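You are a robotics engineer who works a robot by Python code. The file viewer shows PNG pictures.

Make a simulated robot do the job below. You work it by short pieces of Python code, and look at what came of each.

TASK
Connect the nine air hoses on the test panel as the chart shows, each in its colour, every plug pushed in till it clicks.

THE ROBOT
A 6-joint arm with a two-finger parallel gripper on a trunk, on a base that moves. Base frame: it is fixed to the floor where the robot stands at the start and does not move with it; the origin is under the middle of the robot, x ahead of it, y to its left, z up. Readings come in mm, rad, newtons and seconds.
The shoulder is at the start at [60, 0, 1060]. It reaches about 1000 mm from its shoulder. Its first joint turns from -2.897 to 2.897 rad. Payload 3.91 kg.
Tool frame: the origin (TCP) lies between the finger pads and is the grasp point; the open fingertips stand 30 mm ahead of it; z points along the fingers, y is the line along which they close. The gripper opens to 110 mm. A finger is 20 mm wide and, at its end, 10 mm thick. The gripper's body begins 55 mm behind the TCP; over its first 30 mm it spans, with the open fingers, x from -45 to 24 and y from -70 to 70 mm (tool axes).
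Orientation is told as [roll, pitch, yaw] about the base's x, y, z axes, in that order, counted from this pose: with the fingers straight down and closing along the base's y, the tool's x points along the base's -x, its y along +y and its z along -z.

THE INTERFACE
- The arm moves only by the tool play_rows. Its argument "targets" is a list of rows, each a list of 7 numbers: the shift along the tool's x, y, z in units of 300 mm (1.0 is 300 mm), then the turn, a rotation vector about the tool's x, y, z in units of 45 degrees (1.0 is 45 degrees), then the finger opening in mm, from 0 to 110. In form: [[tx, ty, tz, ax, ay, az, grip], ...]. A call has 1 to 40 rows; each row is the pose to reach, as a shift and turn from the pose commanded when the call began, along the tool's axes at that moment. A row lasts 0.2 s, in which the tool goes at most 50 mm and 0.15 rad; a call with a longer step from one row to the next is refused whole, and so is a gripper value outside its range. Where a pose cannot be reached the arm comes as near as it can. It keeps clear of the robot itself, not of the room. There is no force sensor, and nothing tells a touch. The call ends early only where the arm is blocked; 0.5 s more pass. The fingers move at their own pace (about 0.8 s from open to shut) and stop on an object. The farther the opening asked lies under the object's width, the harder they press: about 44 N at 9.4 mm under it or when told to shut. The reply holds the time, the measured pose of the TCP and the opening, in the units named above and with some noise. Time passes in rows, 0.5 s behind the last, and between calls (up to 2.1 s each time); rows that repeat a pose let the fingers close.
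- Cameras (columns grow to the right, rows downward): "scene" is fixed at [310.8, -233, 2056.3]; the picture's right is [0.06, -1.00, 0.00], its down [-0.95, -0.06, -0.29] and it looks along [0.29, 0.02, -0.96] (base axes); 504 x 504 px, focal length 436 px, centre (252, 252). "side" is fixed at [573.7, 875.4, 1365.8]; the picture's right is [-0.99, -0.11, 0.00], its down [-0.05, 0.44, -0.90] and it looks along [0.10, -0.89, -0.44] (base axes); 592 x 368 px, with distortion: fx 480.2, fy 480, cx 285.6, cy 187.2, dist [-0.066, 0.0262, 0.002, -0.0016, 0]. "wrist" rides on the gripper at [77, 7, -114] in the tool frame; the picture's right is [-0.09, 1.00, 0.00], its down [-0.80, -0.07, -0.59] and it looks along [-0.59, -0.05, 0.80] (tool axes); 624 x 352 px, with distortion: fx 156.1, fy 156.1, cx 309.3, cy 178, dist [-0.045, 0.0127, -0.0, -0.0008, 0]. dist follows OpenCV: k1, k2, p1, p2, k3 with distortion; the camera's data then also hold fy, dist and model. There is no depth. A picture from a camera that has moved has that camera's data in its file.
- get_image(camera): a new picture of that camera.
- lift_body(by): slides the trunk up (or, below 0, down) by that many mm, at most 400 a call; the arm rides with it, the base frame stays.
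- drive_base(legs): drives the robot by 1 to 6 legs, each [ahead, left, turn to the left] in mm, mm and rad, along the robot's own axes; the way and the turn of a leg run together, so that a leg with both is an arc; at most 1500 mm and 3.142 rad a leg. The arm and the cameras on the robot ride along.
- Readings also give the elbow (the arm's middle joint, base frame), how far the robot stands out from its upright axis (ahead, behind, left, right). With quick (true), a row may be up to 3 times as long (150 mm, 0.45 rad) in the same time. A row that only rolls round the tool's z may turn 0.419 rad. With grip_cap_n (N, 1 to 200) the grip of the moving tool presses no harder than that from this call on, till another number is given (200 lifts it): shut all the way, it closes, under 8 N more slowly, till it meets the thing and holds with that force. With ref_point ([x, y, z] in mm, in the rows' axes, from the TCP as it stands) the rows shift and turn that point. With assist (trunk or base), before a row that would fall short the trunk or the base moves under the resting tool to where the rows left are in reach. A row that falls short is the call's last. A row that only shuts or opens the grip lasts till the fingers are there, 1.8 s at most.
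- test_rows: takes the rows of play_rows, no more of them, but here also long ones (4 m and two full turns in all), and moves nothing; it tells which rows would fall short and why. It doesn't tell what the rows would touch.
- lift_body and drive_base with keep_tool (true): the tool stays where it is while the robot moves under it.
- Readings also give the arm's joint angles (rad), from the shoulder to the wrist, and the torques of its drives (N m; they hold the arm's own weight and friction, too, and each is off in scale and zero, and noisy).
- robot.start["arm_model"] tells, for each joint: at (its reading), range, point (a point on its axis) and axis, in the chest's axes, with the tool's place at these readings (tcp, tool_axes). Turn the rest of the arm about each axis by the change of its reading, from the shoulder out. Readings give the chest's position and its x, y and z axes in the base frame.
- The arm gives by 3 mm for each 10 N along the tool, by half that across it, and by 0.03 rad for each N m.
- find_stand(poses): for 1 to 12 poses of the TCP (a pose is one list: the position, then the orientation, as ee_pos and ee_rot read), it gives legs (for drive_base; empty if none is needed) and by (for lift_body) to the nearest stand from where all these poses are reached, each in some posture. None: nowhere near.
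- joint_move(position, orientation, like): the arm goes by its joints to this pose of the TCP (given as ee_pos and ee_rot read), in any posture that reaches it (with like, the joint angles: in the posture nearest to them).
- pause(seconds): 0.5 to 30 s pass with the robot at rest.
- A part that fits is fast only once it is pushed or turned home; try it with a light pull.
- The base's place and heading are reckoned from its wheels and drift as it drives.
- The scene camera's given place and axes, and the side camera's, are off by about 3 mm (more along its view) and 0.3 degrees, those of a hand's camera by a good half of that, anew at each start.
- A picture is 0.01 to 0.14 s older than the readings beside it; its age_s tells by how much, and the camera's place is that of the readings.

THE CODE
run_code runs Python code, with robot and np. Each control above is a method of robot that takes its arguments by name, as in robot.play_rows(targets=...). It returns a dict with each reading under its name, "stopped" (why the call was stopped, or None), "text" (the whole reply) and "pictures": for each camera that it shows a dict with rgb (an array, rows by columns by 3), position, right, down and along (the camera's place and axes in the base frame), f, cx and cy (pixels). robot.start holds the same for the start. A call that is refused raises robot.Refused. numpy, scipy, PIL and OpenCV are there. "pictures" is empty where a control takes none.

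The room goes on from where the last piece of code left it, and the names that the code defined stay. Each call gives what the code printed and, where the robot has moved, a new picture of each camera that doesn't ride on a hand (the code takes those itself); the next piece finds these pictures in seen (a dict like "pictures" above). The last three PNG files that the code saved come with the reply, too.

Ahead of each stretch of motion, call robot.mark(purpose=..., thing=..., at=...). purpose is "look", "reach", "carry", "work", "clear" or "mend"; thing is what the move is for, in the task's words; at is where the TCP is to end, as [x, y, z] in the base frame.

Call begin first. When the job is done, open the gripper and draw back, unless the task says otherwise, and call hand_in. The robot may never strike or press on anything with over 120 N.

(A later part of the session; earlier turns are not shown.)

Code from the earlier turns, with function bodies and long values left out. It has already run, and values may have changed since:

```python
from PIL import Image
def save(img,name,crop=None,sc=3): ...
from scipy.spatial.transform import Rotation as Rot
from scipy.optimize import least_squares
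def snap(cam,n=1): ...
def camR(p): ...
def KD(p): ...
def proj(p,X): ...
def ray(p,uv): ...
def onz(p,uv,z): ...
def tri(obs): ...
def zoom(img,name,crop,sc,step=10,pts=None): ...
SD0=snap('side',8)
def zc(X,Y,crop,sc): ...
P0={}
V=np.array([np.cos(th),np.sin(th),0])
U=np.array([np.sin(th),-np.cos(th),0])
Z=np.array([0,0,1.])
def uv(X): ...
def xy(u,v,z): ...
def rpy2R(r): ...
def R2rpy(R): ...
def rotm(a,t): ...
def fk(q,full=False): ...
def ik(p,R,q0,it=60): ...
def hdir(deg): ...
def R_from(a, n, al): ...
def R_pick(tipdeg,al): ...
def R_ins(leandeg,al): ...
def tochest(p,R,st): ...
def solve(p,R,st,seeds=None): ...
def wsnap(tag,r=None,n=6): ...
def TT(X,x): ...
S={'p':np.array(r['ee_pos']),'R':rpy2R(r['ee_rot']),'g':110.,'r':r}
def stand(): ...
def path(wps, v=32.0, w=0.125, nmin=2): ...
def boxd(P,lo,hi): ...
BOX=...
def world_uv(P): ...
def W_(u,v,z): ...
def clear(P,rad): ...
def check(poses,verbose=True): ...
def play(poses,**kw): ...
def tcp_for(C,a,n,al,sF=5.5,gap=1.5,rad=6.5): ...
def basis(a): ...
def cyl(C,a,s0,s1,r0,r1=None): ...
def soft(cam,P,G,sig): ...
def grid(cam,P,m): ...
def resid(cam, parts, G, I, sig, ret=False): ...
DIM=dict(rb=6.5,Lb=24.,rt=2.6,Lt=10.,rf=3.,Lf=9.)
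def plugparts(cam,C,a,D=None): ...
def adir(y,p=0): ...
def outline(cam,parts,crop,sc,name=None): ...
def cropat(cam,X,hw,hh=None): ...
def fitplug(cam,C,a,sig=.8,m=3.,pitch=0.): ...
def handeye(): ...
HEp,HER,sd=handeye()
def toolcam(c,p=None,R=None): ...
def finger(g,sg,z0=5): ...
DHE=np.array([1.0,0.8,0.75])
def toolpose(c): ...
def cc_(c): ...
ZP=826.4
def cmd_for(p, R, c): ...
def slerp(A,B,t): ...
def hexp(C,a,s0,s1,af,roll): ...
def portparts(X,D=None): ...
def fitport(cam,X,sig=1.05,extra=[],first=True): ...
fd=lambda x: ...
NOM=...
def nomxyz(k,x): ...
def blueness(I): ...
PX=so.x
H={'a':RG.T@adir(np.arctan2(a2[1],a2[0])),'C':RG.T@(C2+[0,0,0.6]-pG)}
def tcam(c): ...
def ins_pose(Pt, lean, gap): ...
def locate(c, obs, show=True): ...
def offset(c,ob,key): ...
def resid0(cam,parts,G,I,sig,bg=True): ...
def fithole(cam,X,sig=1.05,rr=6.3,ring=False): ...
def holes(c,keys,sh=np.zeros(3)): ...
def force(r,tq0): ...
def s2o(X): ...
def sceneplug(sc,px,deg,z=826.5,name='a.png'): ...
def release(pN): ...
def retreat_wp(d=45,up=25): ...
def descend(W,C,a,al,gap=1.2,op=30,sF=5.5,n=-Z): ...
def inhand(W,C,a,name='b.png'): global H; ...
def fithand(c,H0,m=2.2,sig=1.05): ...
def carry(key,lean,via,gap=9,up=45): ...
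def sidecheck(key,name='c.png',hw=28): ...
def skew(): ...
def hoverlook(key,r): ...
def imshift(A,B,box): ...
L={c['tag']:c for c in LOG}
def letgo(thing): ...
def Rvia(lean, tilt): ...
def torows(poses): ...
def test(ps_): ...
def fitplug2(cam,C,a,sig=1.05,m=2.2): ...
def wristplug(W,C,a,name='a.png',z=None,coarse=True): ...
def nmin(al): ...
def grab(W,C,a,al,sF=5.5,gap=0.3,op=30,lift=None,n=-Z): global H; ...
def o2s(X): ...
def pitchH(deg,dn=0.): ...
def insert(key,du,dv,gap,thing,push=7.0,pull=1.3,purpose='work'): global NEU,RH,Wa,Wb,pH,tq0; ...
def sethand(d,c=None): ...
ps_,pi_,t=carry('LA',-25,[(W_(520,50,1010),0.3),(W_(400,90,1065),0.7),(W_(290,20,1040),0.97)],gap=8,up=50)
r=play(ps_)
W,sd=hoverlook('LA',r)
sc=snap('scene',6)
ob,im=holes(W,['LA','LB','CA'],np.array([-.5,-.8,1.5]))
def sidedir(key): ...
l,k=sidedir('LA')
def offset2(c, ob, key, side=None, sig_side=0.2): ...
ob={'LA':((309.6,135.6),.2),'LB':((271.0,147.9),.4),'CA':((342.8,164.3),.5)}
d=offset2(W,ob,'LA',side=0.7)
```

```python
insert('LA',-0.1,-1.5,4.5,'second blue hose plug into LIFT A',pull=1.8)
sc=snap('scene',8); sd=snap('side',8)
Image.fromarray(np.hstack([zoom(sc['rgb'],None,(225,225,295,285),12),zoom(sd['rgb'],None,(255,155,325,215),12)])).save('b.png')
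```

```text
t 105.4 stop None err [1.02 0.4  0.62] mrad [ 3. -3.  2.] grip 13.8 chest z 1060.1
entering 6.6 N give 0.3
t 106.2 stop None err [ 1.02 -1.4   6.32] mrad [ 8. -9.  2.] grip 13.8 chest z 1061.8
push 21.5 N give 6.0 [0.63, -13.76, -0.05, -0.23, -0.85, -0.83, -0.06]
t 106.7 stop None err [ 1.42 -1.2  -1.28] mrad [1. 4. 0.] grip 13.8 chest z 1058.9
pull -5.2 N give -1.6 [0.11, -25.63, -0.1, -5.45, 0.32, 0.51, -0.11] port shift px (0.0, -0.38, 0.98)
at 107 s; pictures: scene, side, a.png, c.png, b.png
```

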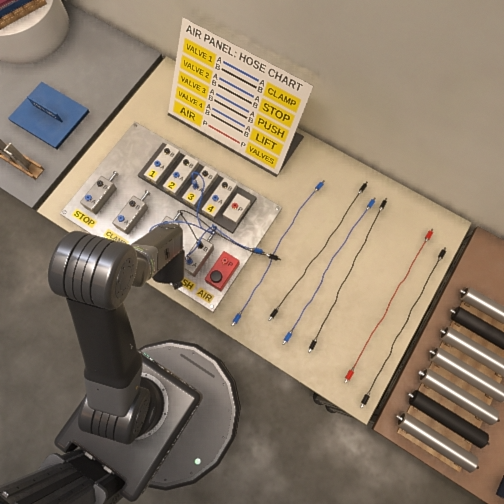

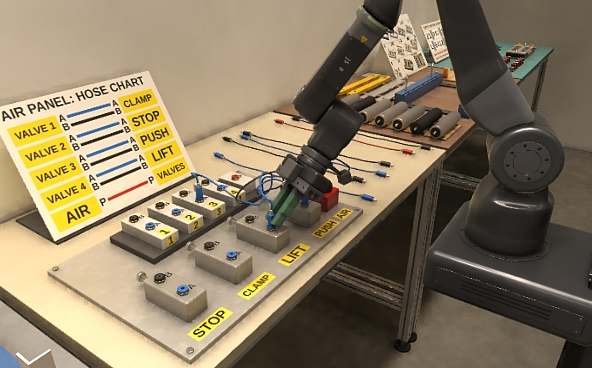

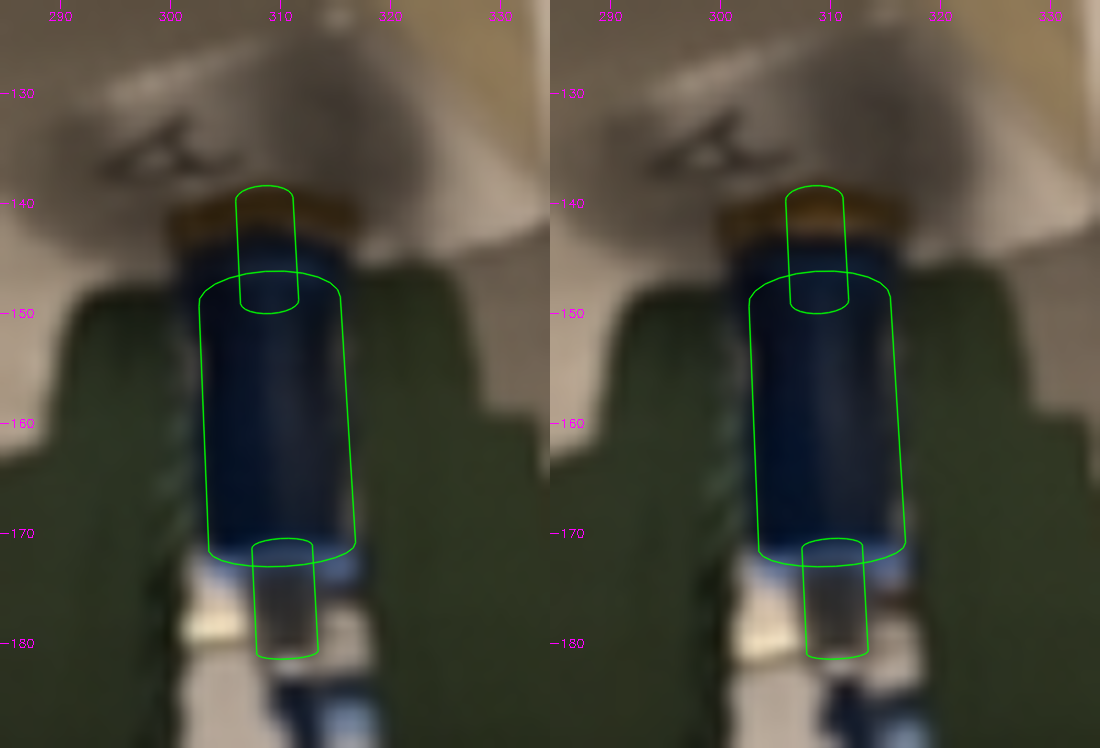

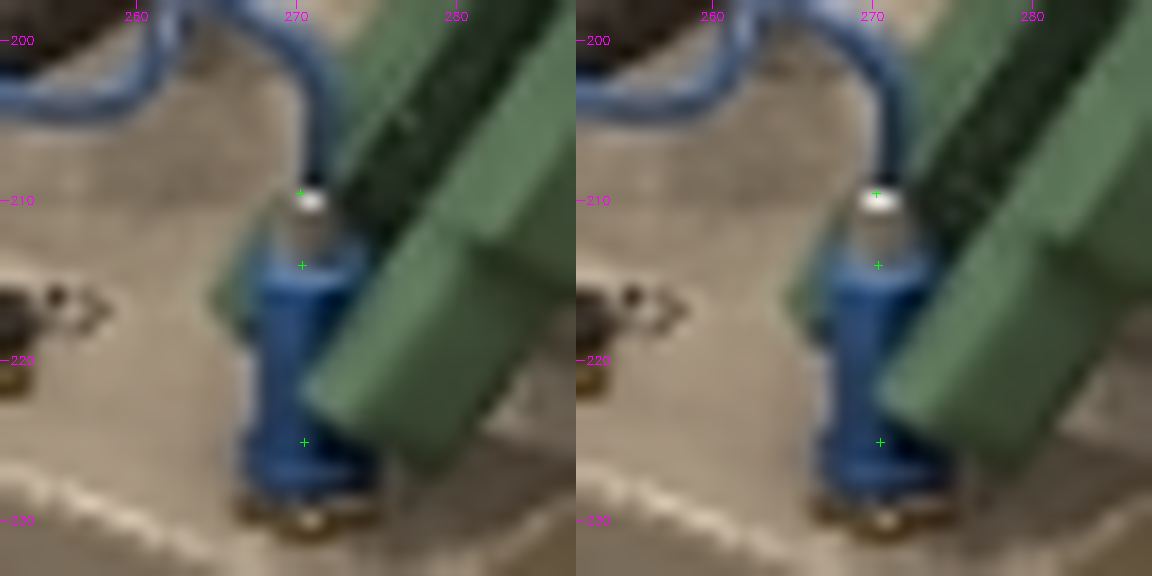

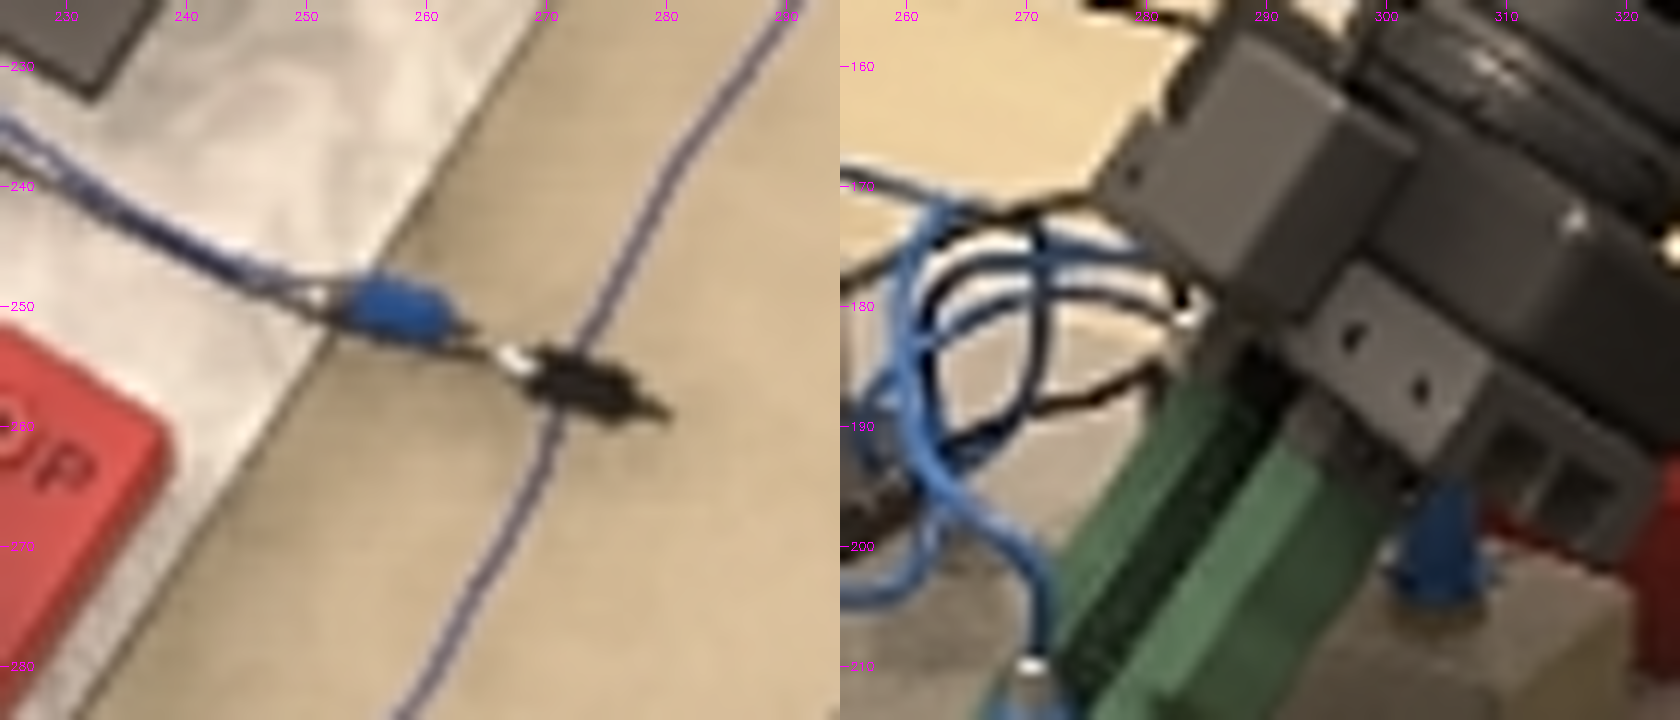

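```python
def addplug(k): u0,v0=NOM[k]; BOX['p'+k]=([u0-9,v0-9,0],[u0+9,v0+9,925])
for k in('3A','PA','PB','LA'): addplug(k)
C1,a1=sceneplug(sc,(273,256.6),8,z=829,name=None)
AL2=50
pg,Rg=tcp_for(C1,a1,-Z,AL2,gap=2,sF=0); pre=pg+Z*42-a1*10
letgo('blue hose plug in LIFT A'); w0=retreat_wp(40,35)
ps_=path([w0,(W_(380,20,1070),slerp(S['R'],Rg,.35),32),(pre+Z*70-a1*10,slerp(S['R'],Rg,.9),30),(pre,Rg,30)]); check(ps_); check(ps_+[(pg,Rg,30)])
if test(ps_):
    robot.mark(purpose='reach',thing='black hose, second plug',at=pg.round().tolist())
    r=play(ps_); W=wsnap('k1f pre',r,10); C2,a2=wristplug(W,C1,a1,z=829)
    sd=snap('side',8); zoom(sd['rgb'],'c.png',(230,130,340,215),10)
```

```text
scene plug uv [546.96 150.33 829.  ] dir 12.8 e 11.3
t 107.5 stop None err [ 1.12 -0.3   0.12] mrad [1. 5. 3.] grip 31.7 chest z 1059.3
rows 18 clear (35.8, 'hand', 'pPA', 0) jointmargin 0.74 maxdq 0.29 min|q5| 0.50 q [-0.21  0.93  1.66 -1.02  0.85 -0.77]
rows 19 clear (3.6, 'arm', 'pPB', 18) jointmargin 0.74 maxdq 0.29 min|q5| 0.50 q [-0.18  1.02  1.66 -1.11  0.8  -0.68]
every row is in reach
t 111.6 stop None err [ 0.37 -0.24  0.69] mrad [-0.  3.  1.] grip 30.2 chest z 1059.3
wrist plug [548.37 155.33 827.  ] moved [ 0.85 -3.12  0.  ] dir 18.1 (was 13.0) e 11.8
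cam-cmd [ 1.63 -3.44  1.92] ee-cmd [ 0.37 -0.24  0.69]
at 112 s; pictures: scene, side, a.png, c.png
```

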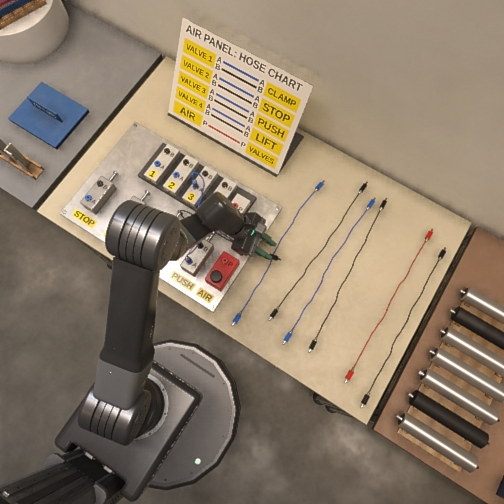

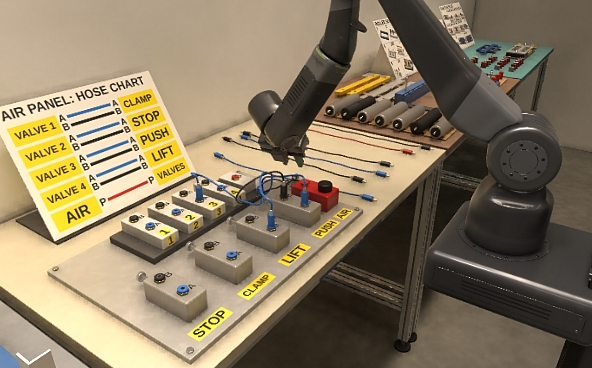

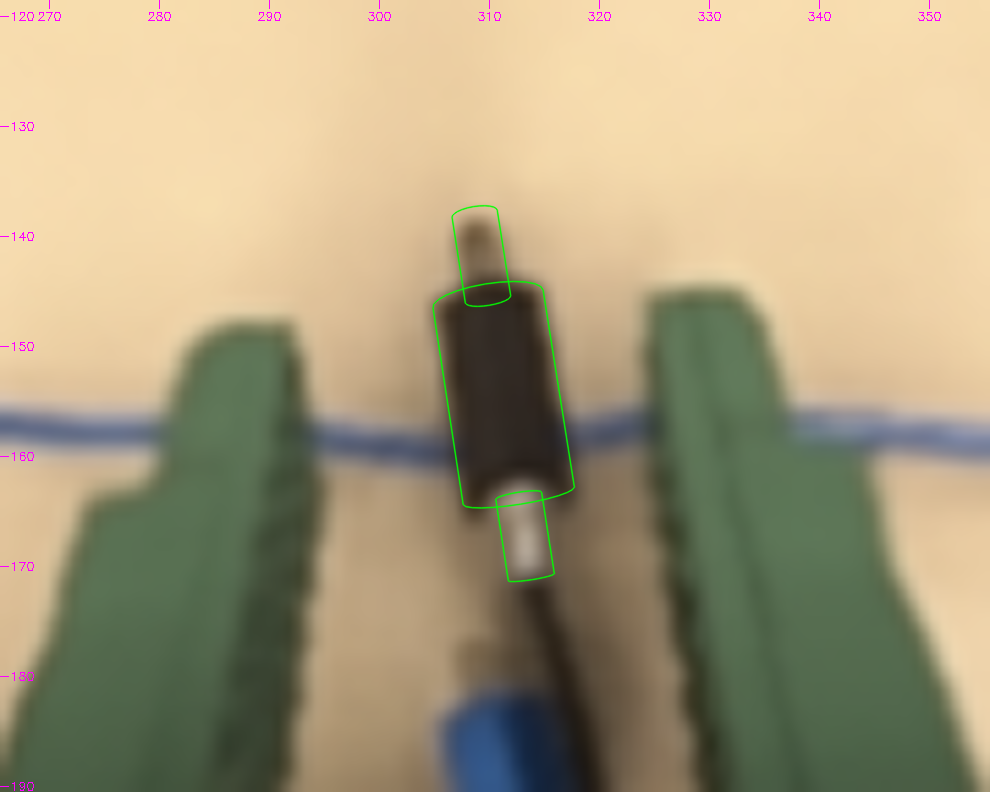

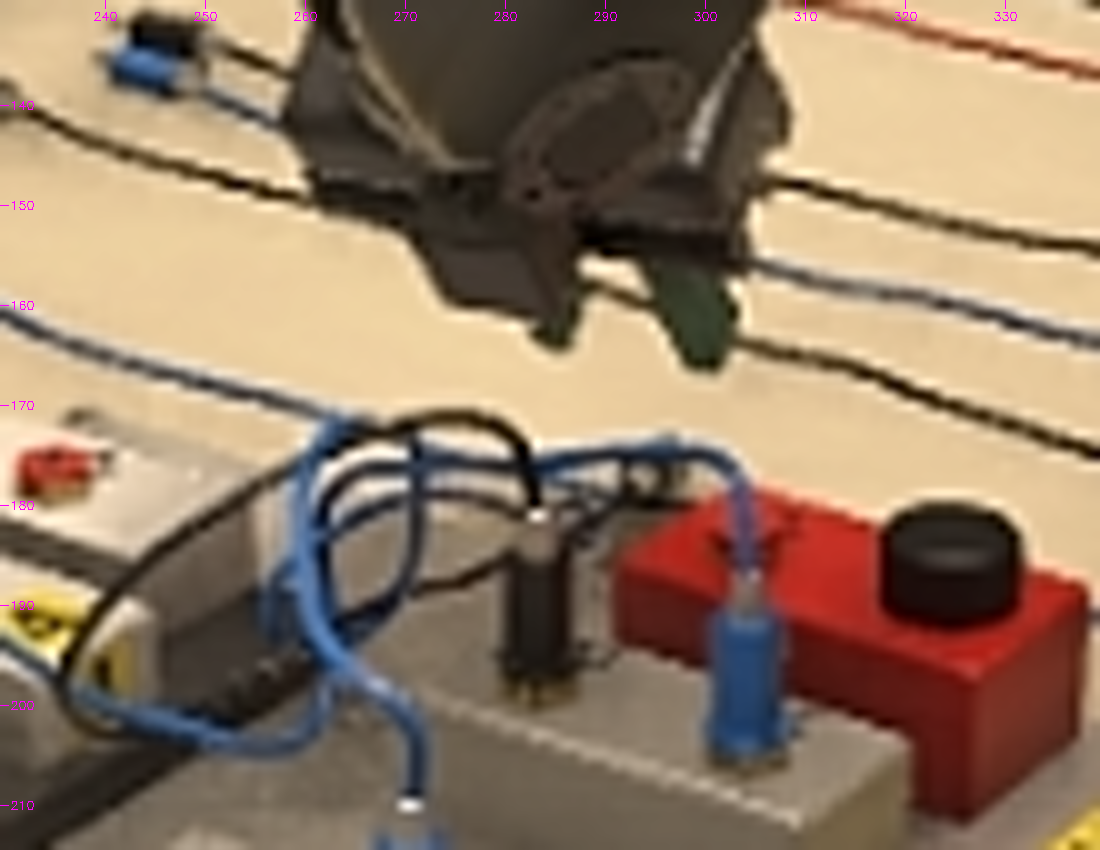

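```python
c=cc_(W)
ferr=lambda C_,a_: cyl(C_,a_,-22.25,-12.25,2.6,4.5)
for pit,zc_ in((0,826.5),(5,828),(9,828.6),(13,829.3),(17,830)):
    G,I=grid(c,np.vstack(plugparts(c,C2,a2)),2.2); yw=np.arctan2(a2[1],a2[0])
    def parts(x):
        C_=np.array([C2[0]+x[0]-10,C2[1]+x[1]-10,zc_+1]); a_=adir(yw+(x[2]-10)/20,-np.radians(pit)); return [ferr(C_,a_),cyl(C_,a_,-12.25,12.25,6.8),cyl(C_,a_,12.25,23.05,2.8)],C_,a_
    so=least_squares(lambda x:resid0(c,parts(x)[0],G,I,1.05),np.ones(3)*10,diff_step=5e-3); _,C_,a_=parts(so.x)
    hs=[(onz(c,p,822.5)-C_)@hdir(np.degrees(np.arctan2(a_@V,a_@U))) for p in((304,159.6),(319,158),(295,158.5),(324,157))]
    tip=proj(c,cyl(C_,a_,12.25,23.05,2.8))[:,1].min(); fe=proj(c,C_-a_*22.25)[0,1]
    print(pit,'e %.2f'%so.fun.std(),'dir %.1f'%np.degrees(np.arctan2(a_@V,a_@U)),'hose s',np.round(hs,1),'tip y %.1f ferrule end %.1f'%(tip,fe))
for cc2,nm in((L['k1n pre2'],'flat ref'),):
    q=cc_(cc2); Cq,aq,e=fitplug2(q,onz(q,(311.5,162),ZP),hdir(-67)); print(proj(q,cyl(Cq,aq,12.25,23.05,2.8))[:,1].min(),proj(q,Cq-aq*22.25)[0,1])
    Image.fromarray(np.hstack([zoom(q['rgb'],None,(298,136,324,186),18),zoom(c['rgb'],None,(298,130,324,180),18)])).save('a.png')
```

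```text
0 e 13.75 dir 17.9 hose s [-4.  -5.1 -0.5 -4.8] tip y 137.5 ferrule end 171.0
5 e 13.18 dir 17.9 hose s [-3.5 -4.6 -0.  -4.3] tip y 137.9 ferrule end 171.0
9 e 12.80 dir 18.0 hose s [-3.3 -4.3  0.3 -4.1] tip y 138.3 ferrule end 170.9
13 e 12.87 dir 18.0 hose s [-3.  -4.1  0.5 -3.8] tip y 138.8 ferrule end 170.7
17 e 13.54 dir 18.1 hose s [-2.8 -3.9  0.8 -3.6] tip y 139.3 ferrule end 170.4
144.25310586821539 179.61657810989718
at 112 s; pictures: a.png
```

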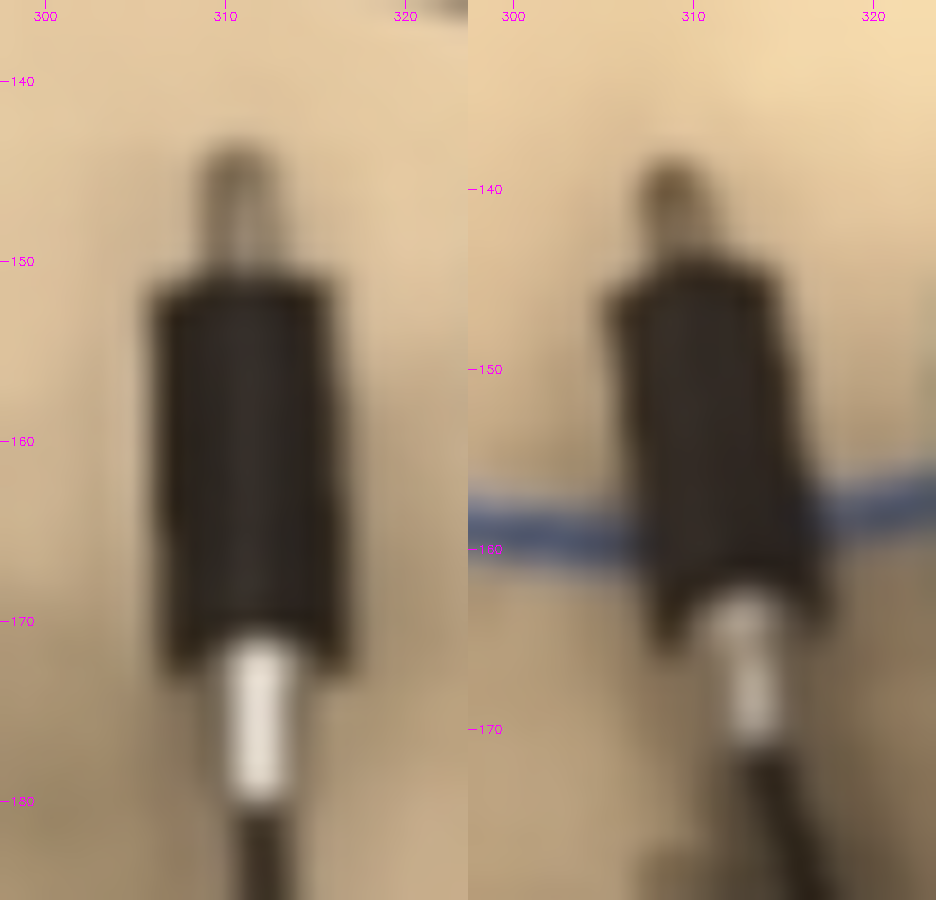

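```python
def grab(W,C,a,al,sF=5.5,gap=0.3,op=30,lift=None,flat=True,wmin=11.5):
    global H
    n=-Z-a*(-Z@a); n/=np.linalg.norm(n)
    ps_,pg,Rg=descend(W,C,a,al,gap=gap,sF=sF,op=op,n=n)
    r=play(ps_); r=play([(S['p'],S['R'],0.)]); Wc=wsnap('closed',r,4)
    pt,Rt_=toolpose(Wc); ee=np.array(r['ee_pos'])
    Ra=Rot.from_matrix([Rt_,rpy2R(r['ee_rot']),S['R']]).mean().as_matrix()
    dz=0.35*(pt-S['p'])[2]+0.35*(ee-S['p'])[2]; pz=pg.copy(); pz[2]=S['p'][2]+dz
    a_=Ra.T@a; a_[1]=0; a_/=np.linalg.norm(a_); n_=np.array([-a_[2],0,a_[0]]); C_=Ra.T@(C+[0,0,.6]-pz)
    nn=max(C_@n_,nmin(al)) if flat else C_@n_; print('n raw %.1f min %.1f s %.1f'%(C_@n_,nmin(al),C_@a_),r['joint torques'])
    H={'a':a_,'C':a_*(C_@a_)+n_*nn+[0,-.2,0]}
    if not wmin<r['gripper_width']<15.5: outline(tcam(Wc),plugparts(tcam(Wc),H['C'],H['a']),(270,115,350,195),11,'a.png'); raise RuntimeError('odd width')
    f1=fithand(Wc,H)
    r=play(path([(S['p']+(Z*50 if lift is None else lift),S['R'],0)],v=24)); Wl=wsnap('lift',r,4); f2=fithand(Wl,H)
    print('tip fit closed',f1,'lifted',f2)
    H2={'a':H['a'],'C':H['C']+H['a']*f2[0][1]+[0,f2[0][0],0]}
    Image.fromarray(np.hstack([outline(tcam(c),plugparts(tcam(c),H2['C'],H2['a']),(275,120,345,195),11) for c in(Wc,Wl)])).save('a.png')
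    return f1[0],f2[0]
pit=14; zc_=829.3
G,I=grid(c,np.vstack(plugparts(c,C2,a2)),2.2)
so=least_squares(lambda x:resid0(c,parts(x)[0],G,I,1.05),np.ones(3)*10,diff_step=5e-3); _,C3,a3=parts(so.x); C3=onz(c,proj(c,C3)[0],829.3+1.2); C3[2]=829.3-0.4
n3=-Z-a3*(-Z@a3); n3/=np.linalg.norm(n3); pg,Rg=tcp_for(C3,a3,n3,42,sF=-1.8,gap=-2.6); check([(pg,Rg,28)])
f1,f2=grab(W,C3,a3,42,sF=-1.8,gap=-2.6,op=27,lift=Z*45-V*12,flat=False)
sc=snap('scene',6); zoom(sc['rgb'],'b.png',(200,205,310,290),10)
```

```text
rows 1 clear (19.9, 'arm', 'pPB', 0) jointmargin 0.97 maxdq 0.18 min|q5| 0.68 q [-0.14  0.98  1.68 -1.08  0.68 -0.8 ]
rows 4 clear (18.9, 'arm', 'pPB', 3) jointmargin 0.96 maxdq 0.10 min|q5| 0.67 q [-0.15  0.98  1.69 -1.08  0.67 -0.79]
t 112.9 stop None err [ 0.54 -0.67  0.73] mrad [-1.  1. -1.] grip 27.3 chest z 1060.5
t 113.6 stop None err [ 0.04 -0.77  0.53] mrad [ 2.  3. -2.] grip 14.0 chest z 1060.5
n raw 17.2 min 20.2 s 23.8 [-0.25, -30.03, -0.06, -5.44, -0.43, 0.09, -0.06]
t 115.0 stop None err [ 1.45 -1.26 -0.37] mrad [ 2.  3. -4.] grip 13.9 chest z 1060.5
tip fit closed (array([ 0.43, -0.21]), np.float64(6.053670447797966)) lifted (array([ 0.46, -0.14]), np.float64(5.436331726872084))
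at 115 s; pictures: scene, side, a.png, b.png
```

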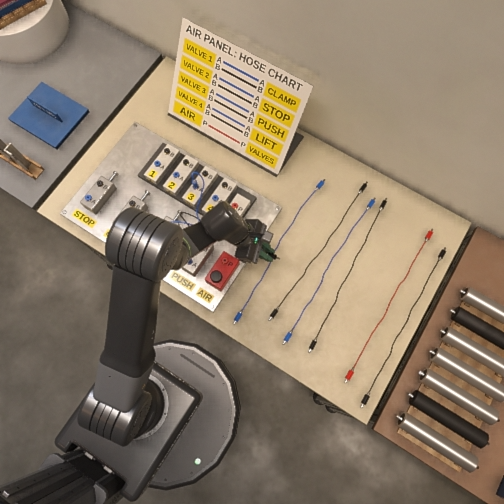

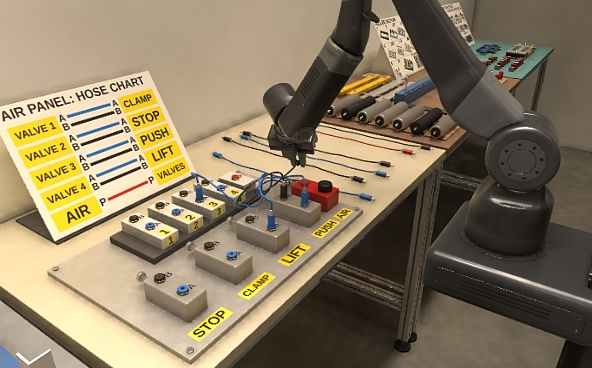

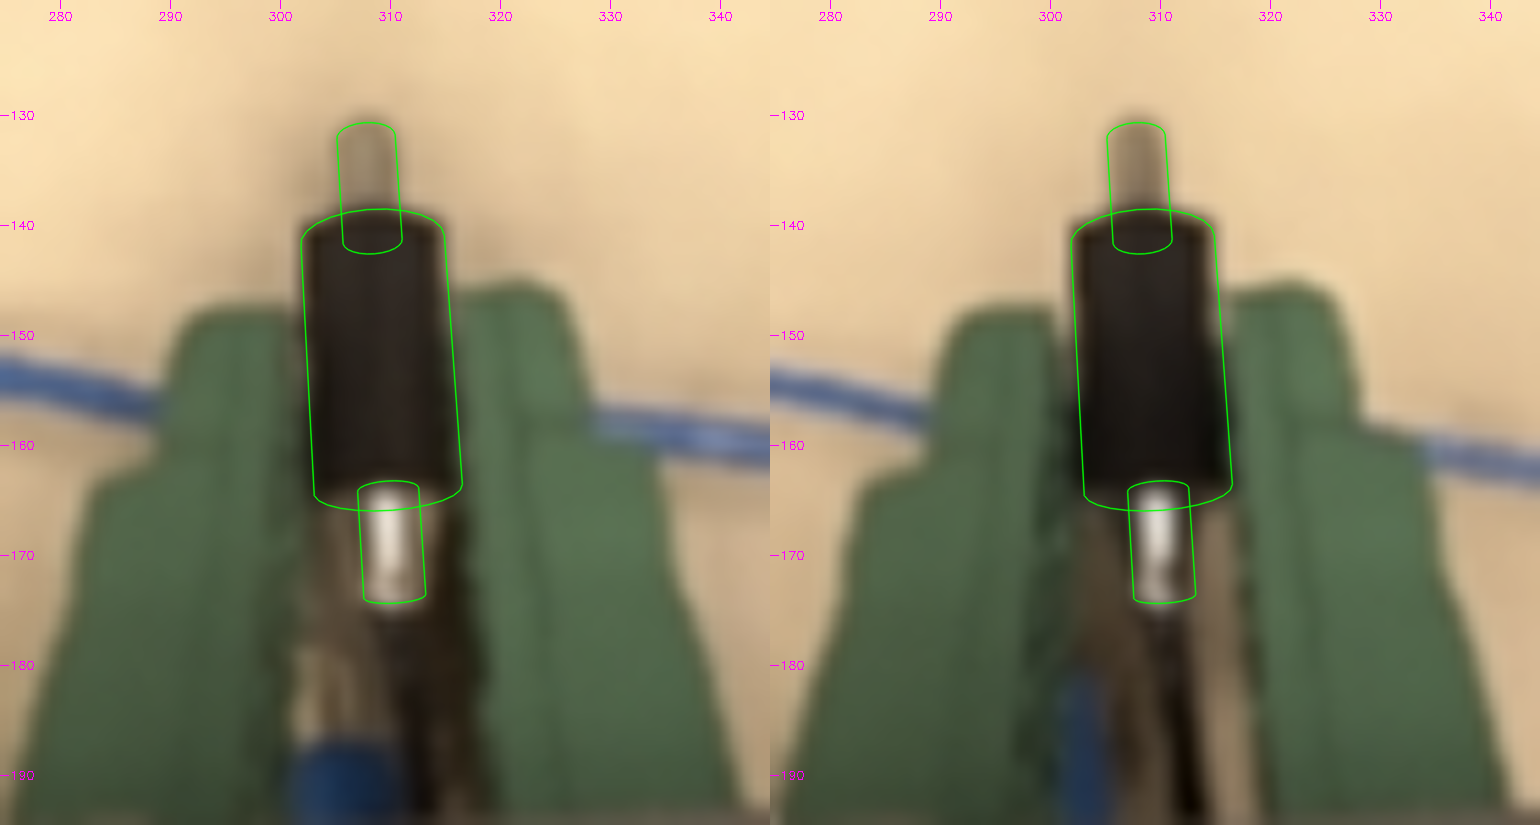

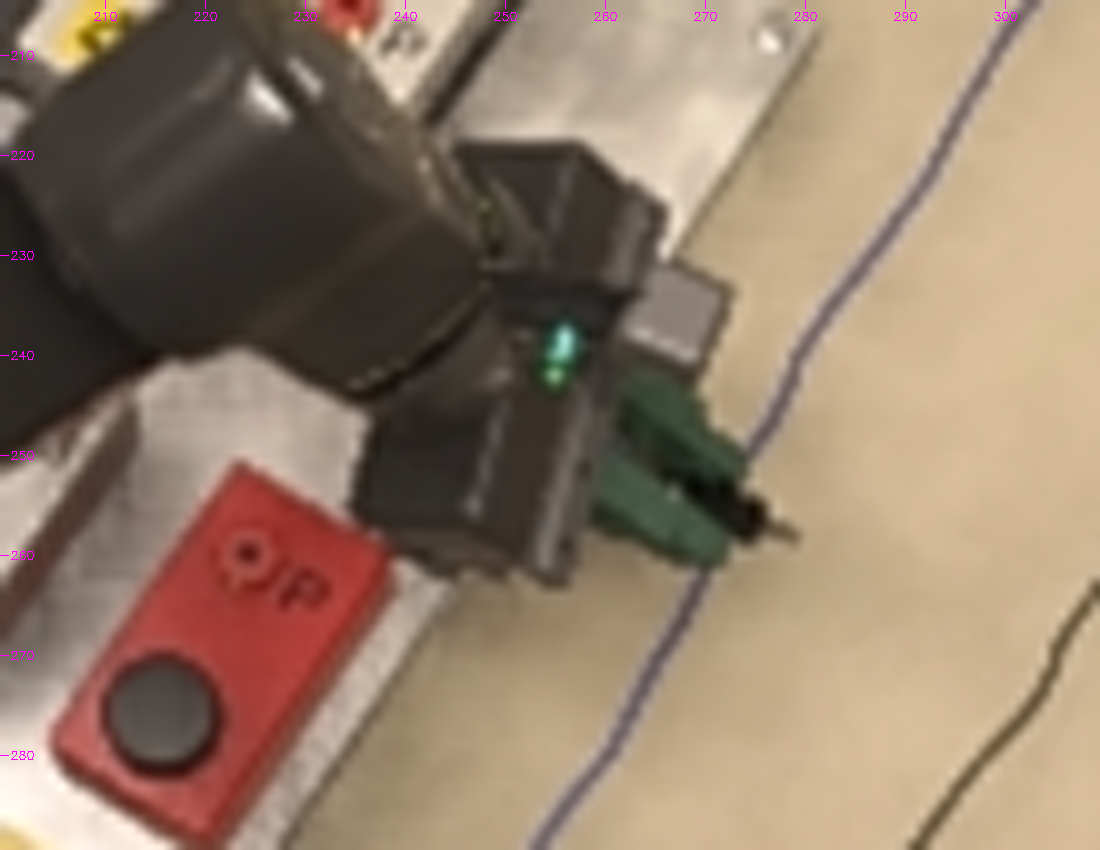

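```python
sethand((f1+f2)/2)
pi_,Ri_=ins_pose(nomxyz('3B',PX),25,8)
robot.mark(purpose='carry',thing='black hose, second plug to VALVE 3 B',at=(pi_-Z*19).round().tolist())
R1=S['R']
ps_=path([(W_(480,150,985),slerp(R1,Ri_,.3),0),(W_(400,215,1020),slerp(R1,Ri_,.7),0)]); check(ps_)
r=play(ps_); W=wsnap('mid',r); sd=snap('side',6); sc=snap('scene',6)
zoom(W['rgb'],'a.png',(160,0,560,200),4,step=20); zoom(sd['rgb'],'c.png',(180,110,340,225),9)
```

```text
tip y 0.25 rear y 0.32 skew -0.1 deg {'a': array([ 0.67, -0.  ,  0.74]), 'C': array([ 3.01,  0.28, 29.1 ])}
rows 9 clear (66.1, 'hand', 'airport', 0) jointmargin 0.57 maxdq 0.24 min|q5| 0.72 q [-0.1   0.87  0.96  0.32  1.44 -1.93]
t 117.3 stop None err [ 1.1  -0.13 -0.4 ] mrad [1. 2. 3.] grip 13.9 chest z 1060.5
at 117 s; pictures: scene, side, a.png, c.png
```

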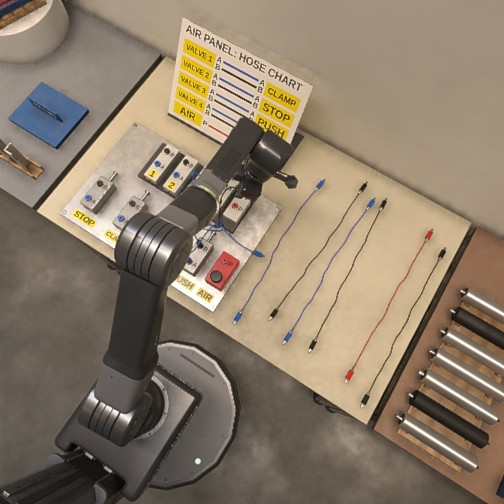

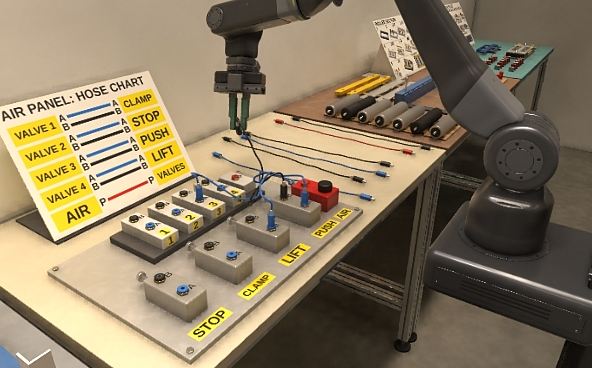

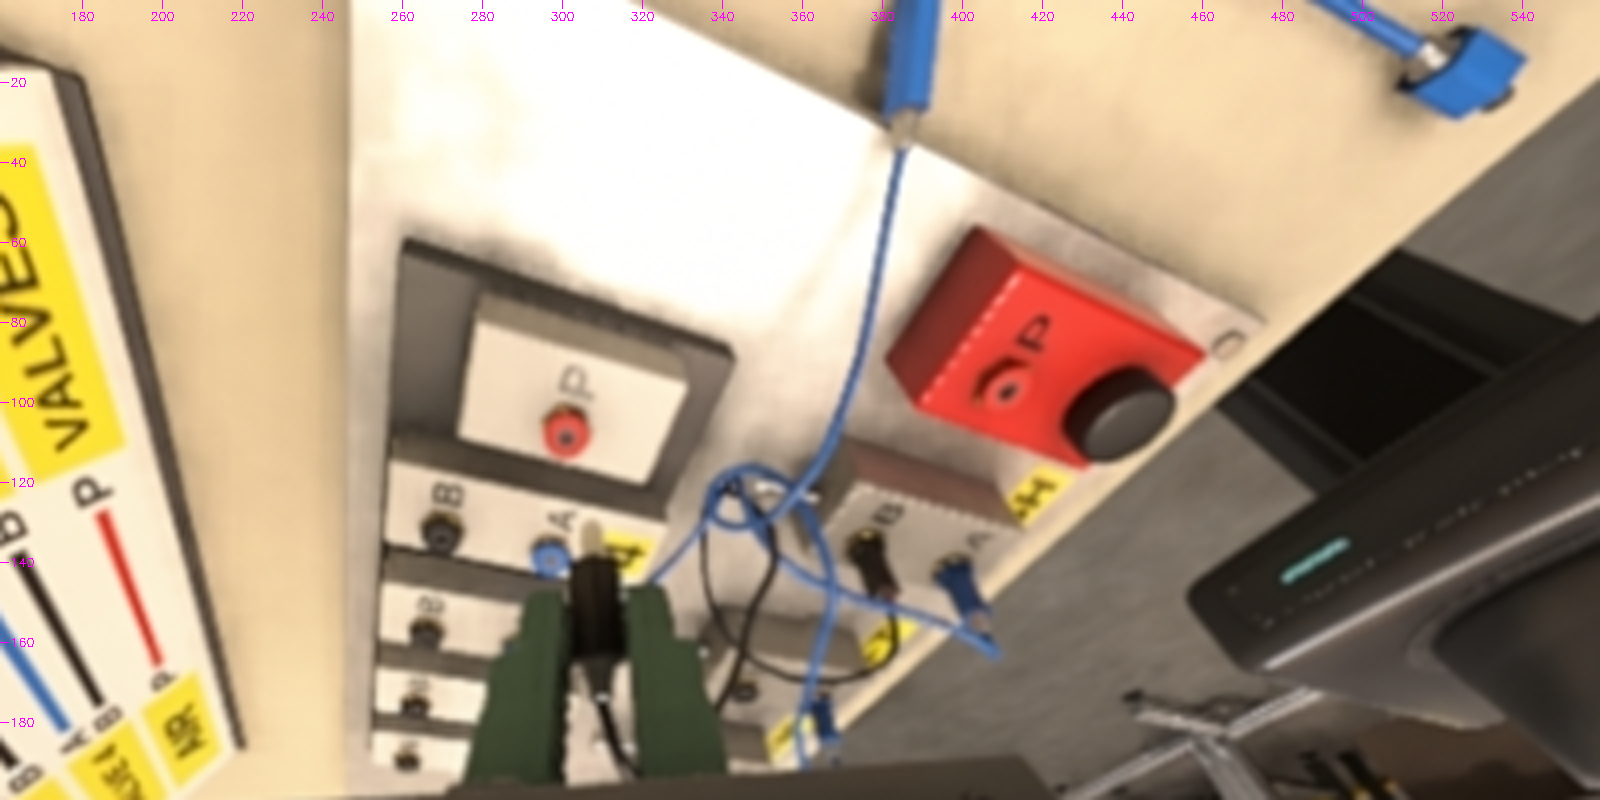

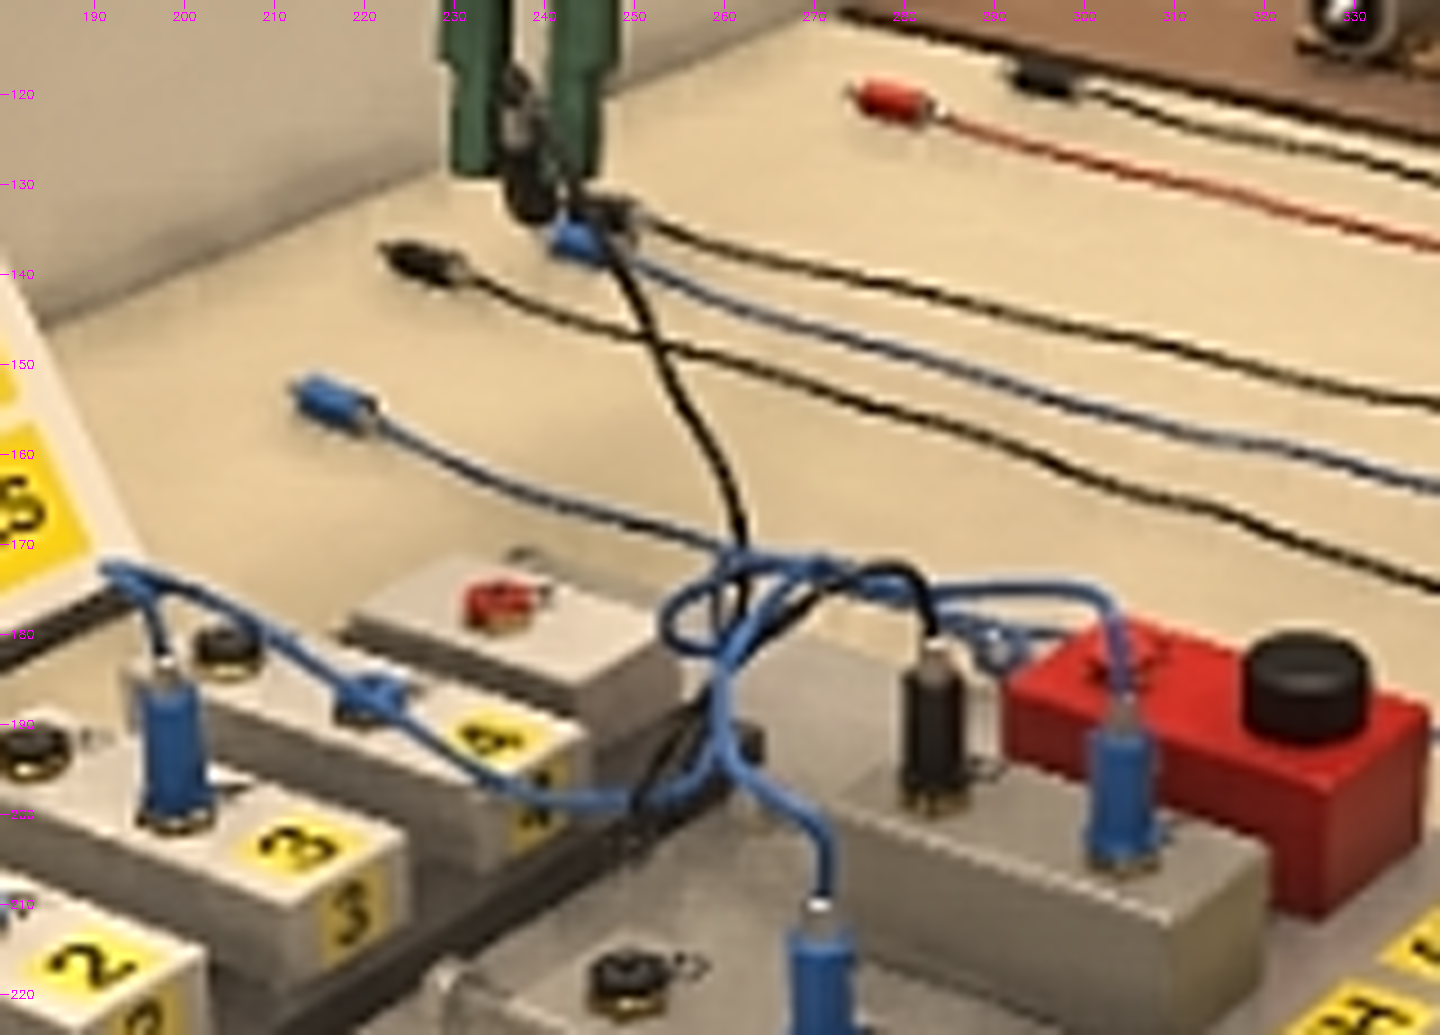

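```python
ps_,pi_,t=carry('3B',25,[(W_(315,265,1005),0.85)],gap=8,up=42)
if t=='every row is in reach':
    r=play(ps_); W,sd=hoverlook('3B',r)
    ob,im=holes(W,['3B','4B','4A'],np.array([-.5,0,1.6])); Image.fromarray(im).save('a.png'); d=offset2(W,ob,'3B')
```

```text
rows 8 clear (77.1, 'hand', 'p3A', 7) jointmargin 0.36 maxdq 0.12 min|q5| 1.49 q [-0.18  1.19  0.64  0.71  1.54 -1.92]
every row is in reach
t 119.9 stop None err [ 0.76 -1.1   0.02] mrad [-1.  1. -0.] grip 13.9 chest z 1060.9
x [  1.12  -4.83   5.44  -3.7   23.39 -23.43   0.  ] res [-1.4 -6.6  2.5 -4.7 -1.   5.7] 0.0
port - tip: u 0.33 v 0.95 z 0.75  side px -0.17
at 120 s; pictures: scene, side, b.png, c.png, a.png
```

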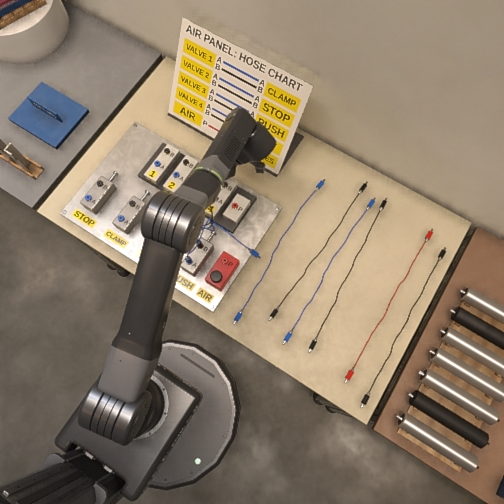

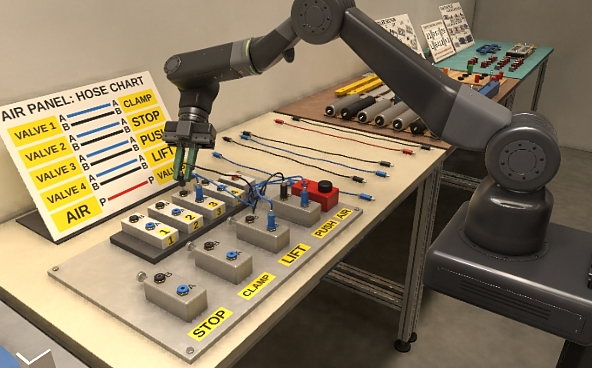

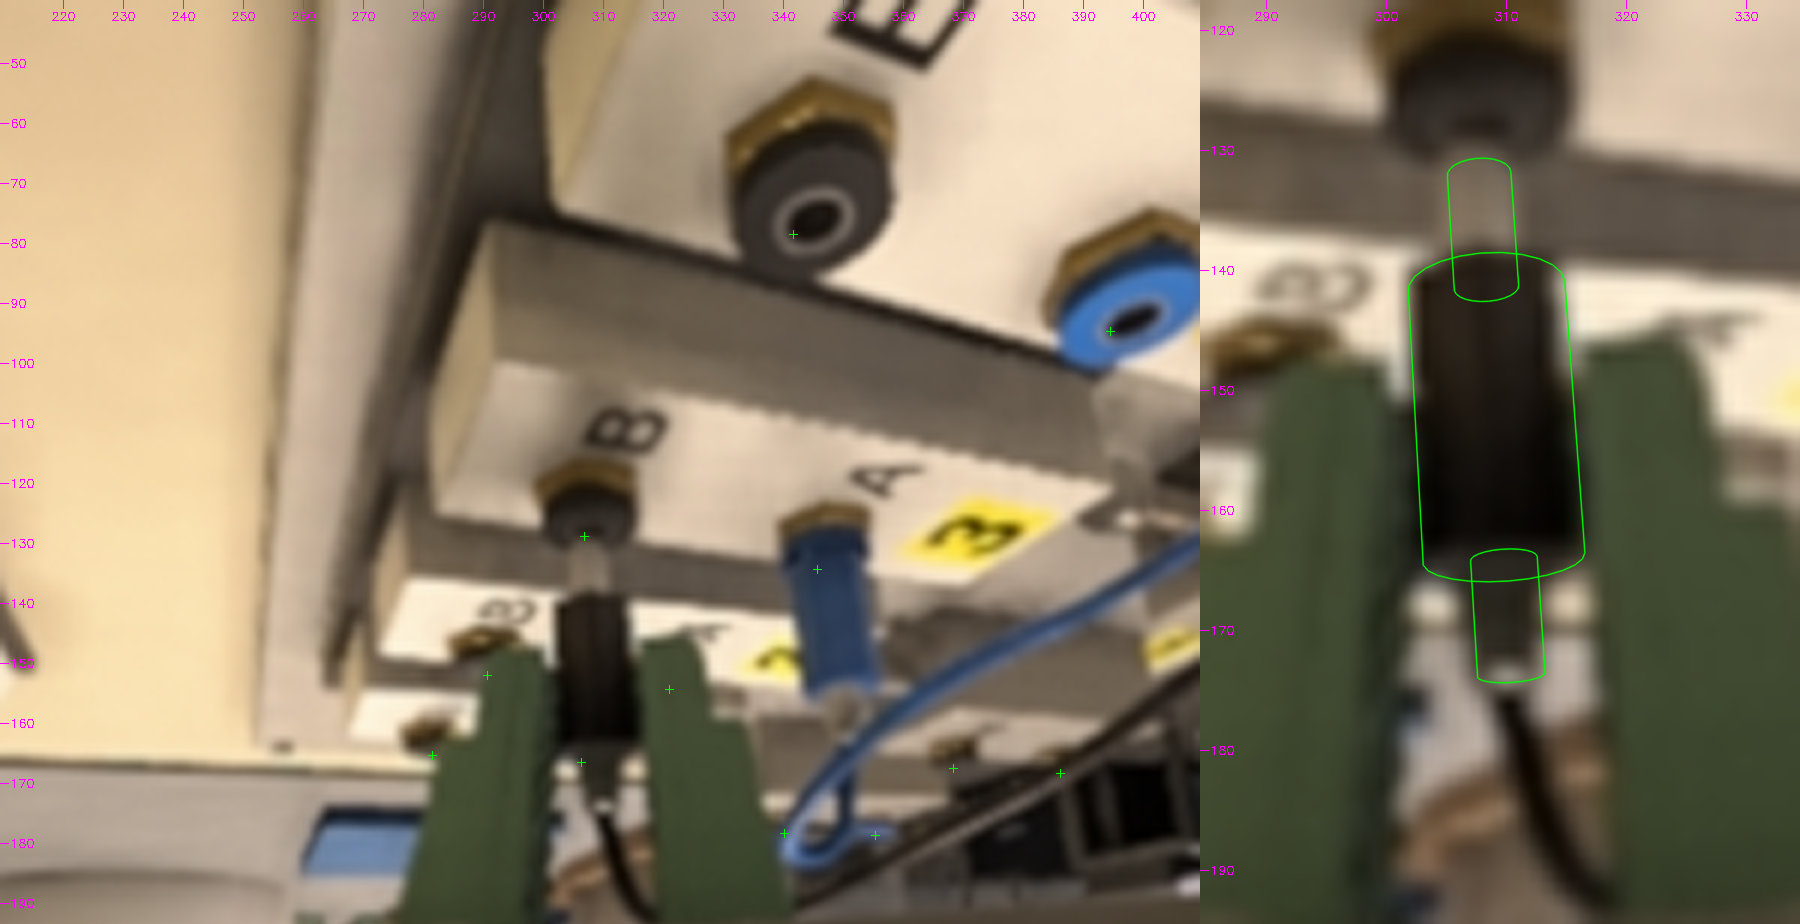

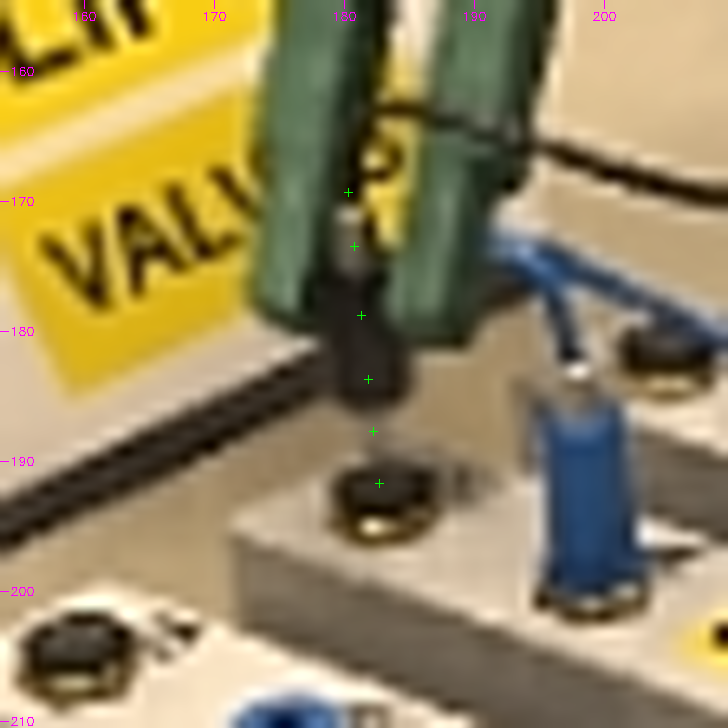

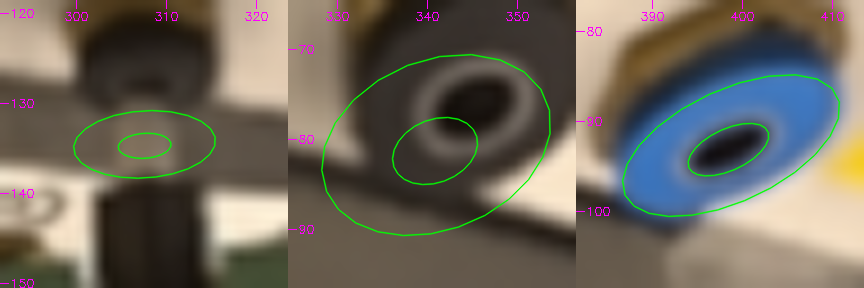

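```python
ob={'3B':((307.8,127.9),.25),'4B':((345.2,76.0),.2),'4A':((398.4,93.1),.2)}
d=offset2(W,ob,'3B'); d=offset2(W,ob,'3B',side=0.35)
x,q,cov=locate(W,{k:(np.array(v[0]),v[1]) for k,v in ob.items()})
X=nomxyz('3A',PX)+x[:3]
outline(q,[cyl(X,Z,-8,-3.3,9.4),cyl(X,Z,24.4,24.5,7.3),cyl(X,Z,34.4,34.5,2.8)],(330,115,366,170),16,'a.png');
```

```text
x [-2.02 -2.51  0.92  1.86 -1.62  3.09  0.  ] res [ 1.1  0.1 -0.8  0.2  0.2 -0.2] 0.0
port - tip: u -0.32 v -0.79 z -5.05  side px 0.13
x [-2.01 -2.52  0.93  1.86 -1.6   2.92  0.47] res [ 1.1  0.1 -0.8  0.2  0.3 -0.2] -0.7
port - tip: u 0.07 v -0.64 z -4.82  side px 0.22
shift [-2.15 -2.63  0.82  0.81 -1.12  3.81] res [ 1.   0.3 -0.7  0.   0.2 -0.2]
at 120 s; pictures: a.png
```

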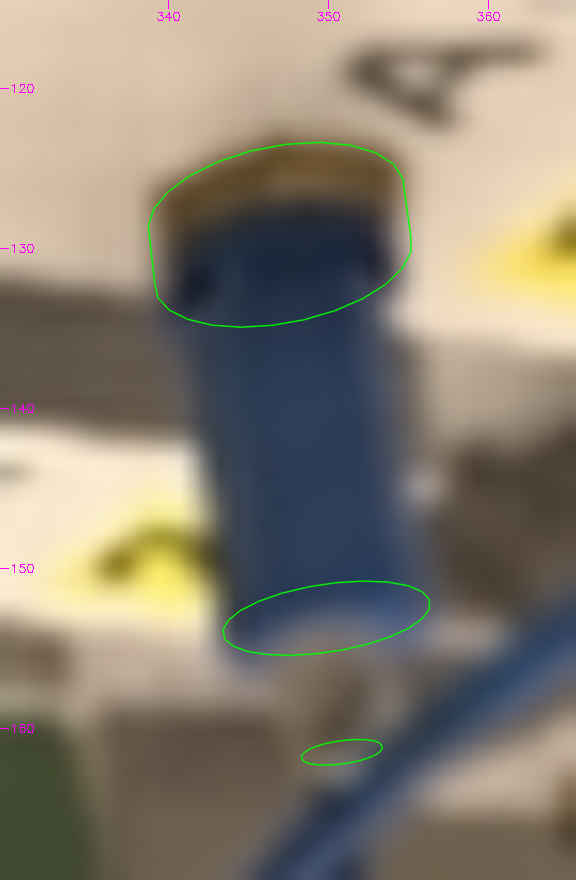

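```python
insert('3B',0.0,-0.8,4.9,'black hose plug into VALVE 3 B',pull=1.8)
sc=snap('scene',8); sd=snap('side',8)
Image.fromarray(np.hstack([zoom(sc['rgb'],None,(205,215,285,285),10),zoom(sd['rgb'],None,(230,150,320,220),10)])).save('b.png')
```

```text
t 120.8 stop None err [-0.04 -0.59 -0.28] mrad [7. 2. 2.] grip 13.9 chest z 1061.0
entering 4.6 N give -0.3
t 121.6 stop None err [ 1.16 -0.49  6.72] mrad [11. -1.  3.] grip 13.9 chest z 1061.3
push 22.1 N give 6.7 [2.43, -26.71, 0.0, -6.42, -2.12, -1.38, -0.11]
t 122.2 stop None err [ 1.26 -0.19 -1.74] mrad [2. 4. 4.] grip 13.9 chest z 1059.4
pull -3.3 N give -1.8 [0.68, -44.35, -0.03, -11.82, -0.2, -0.05, 0.0] port shift px (0.0, 0.0, 1.0)
at 122 s; pictures: scene, side, a.png, c.png, b.png
```

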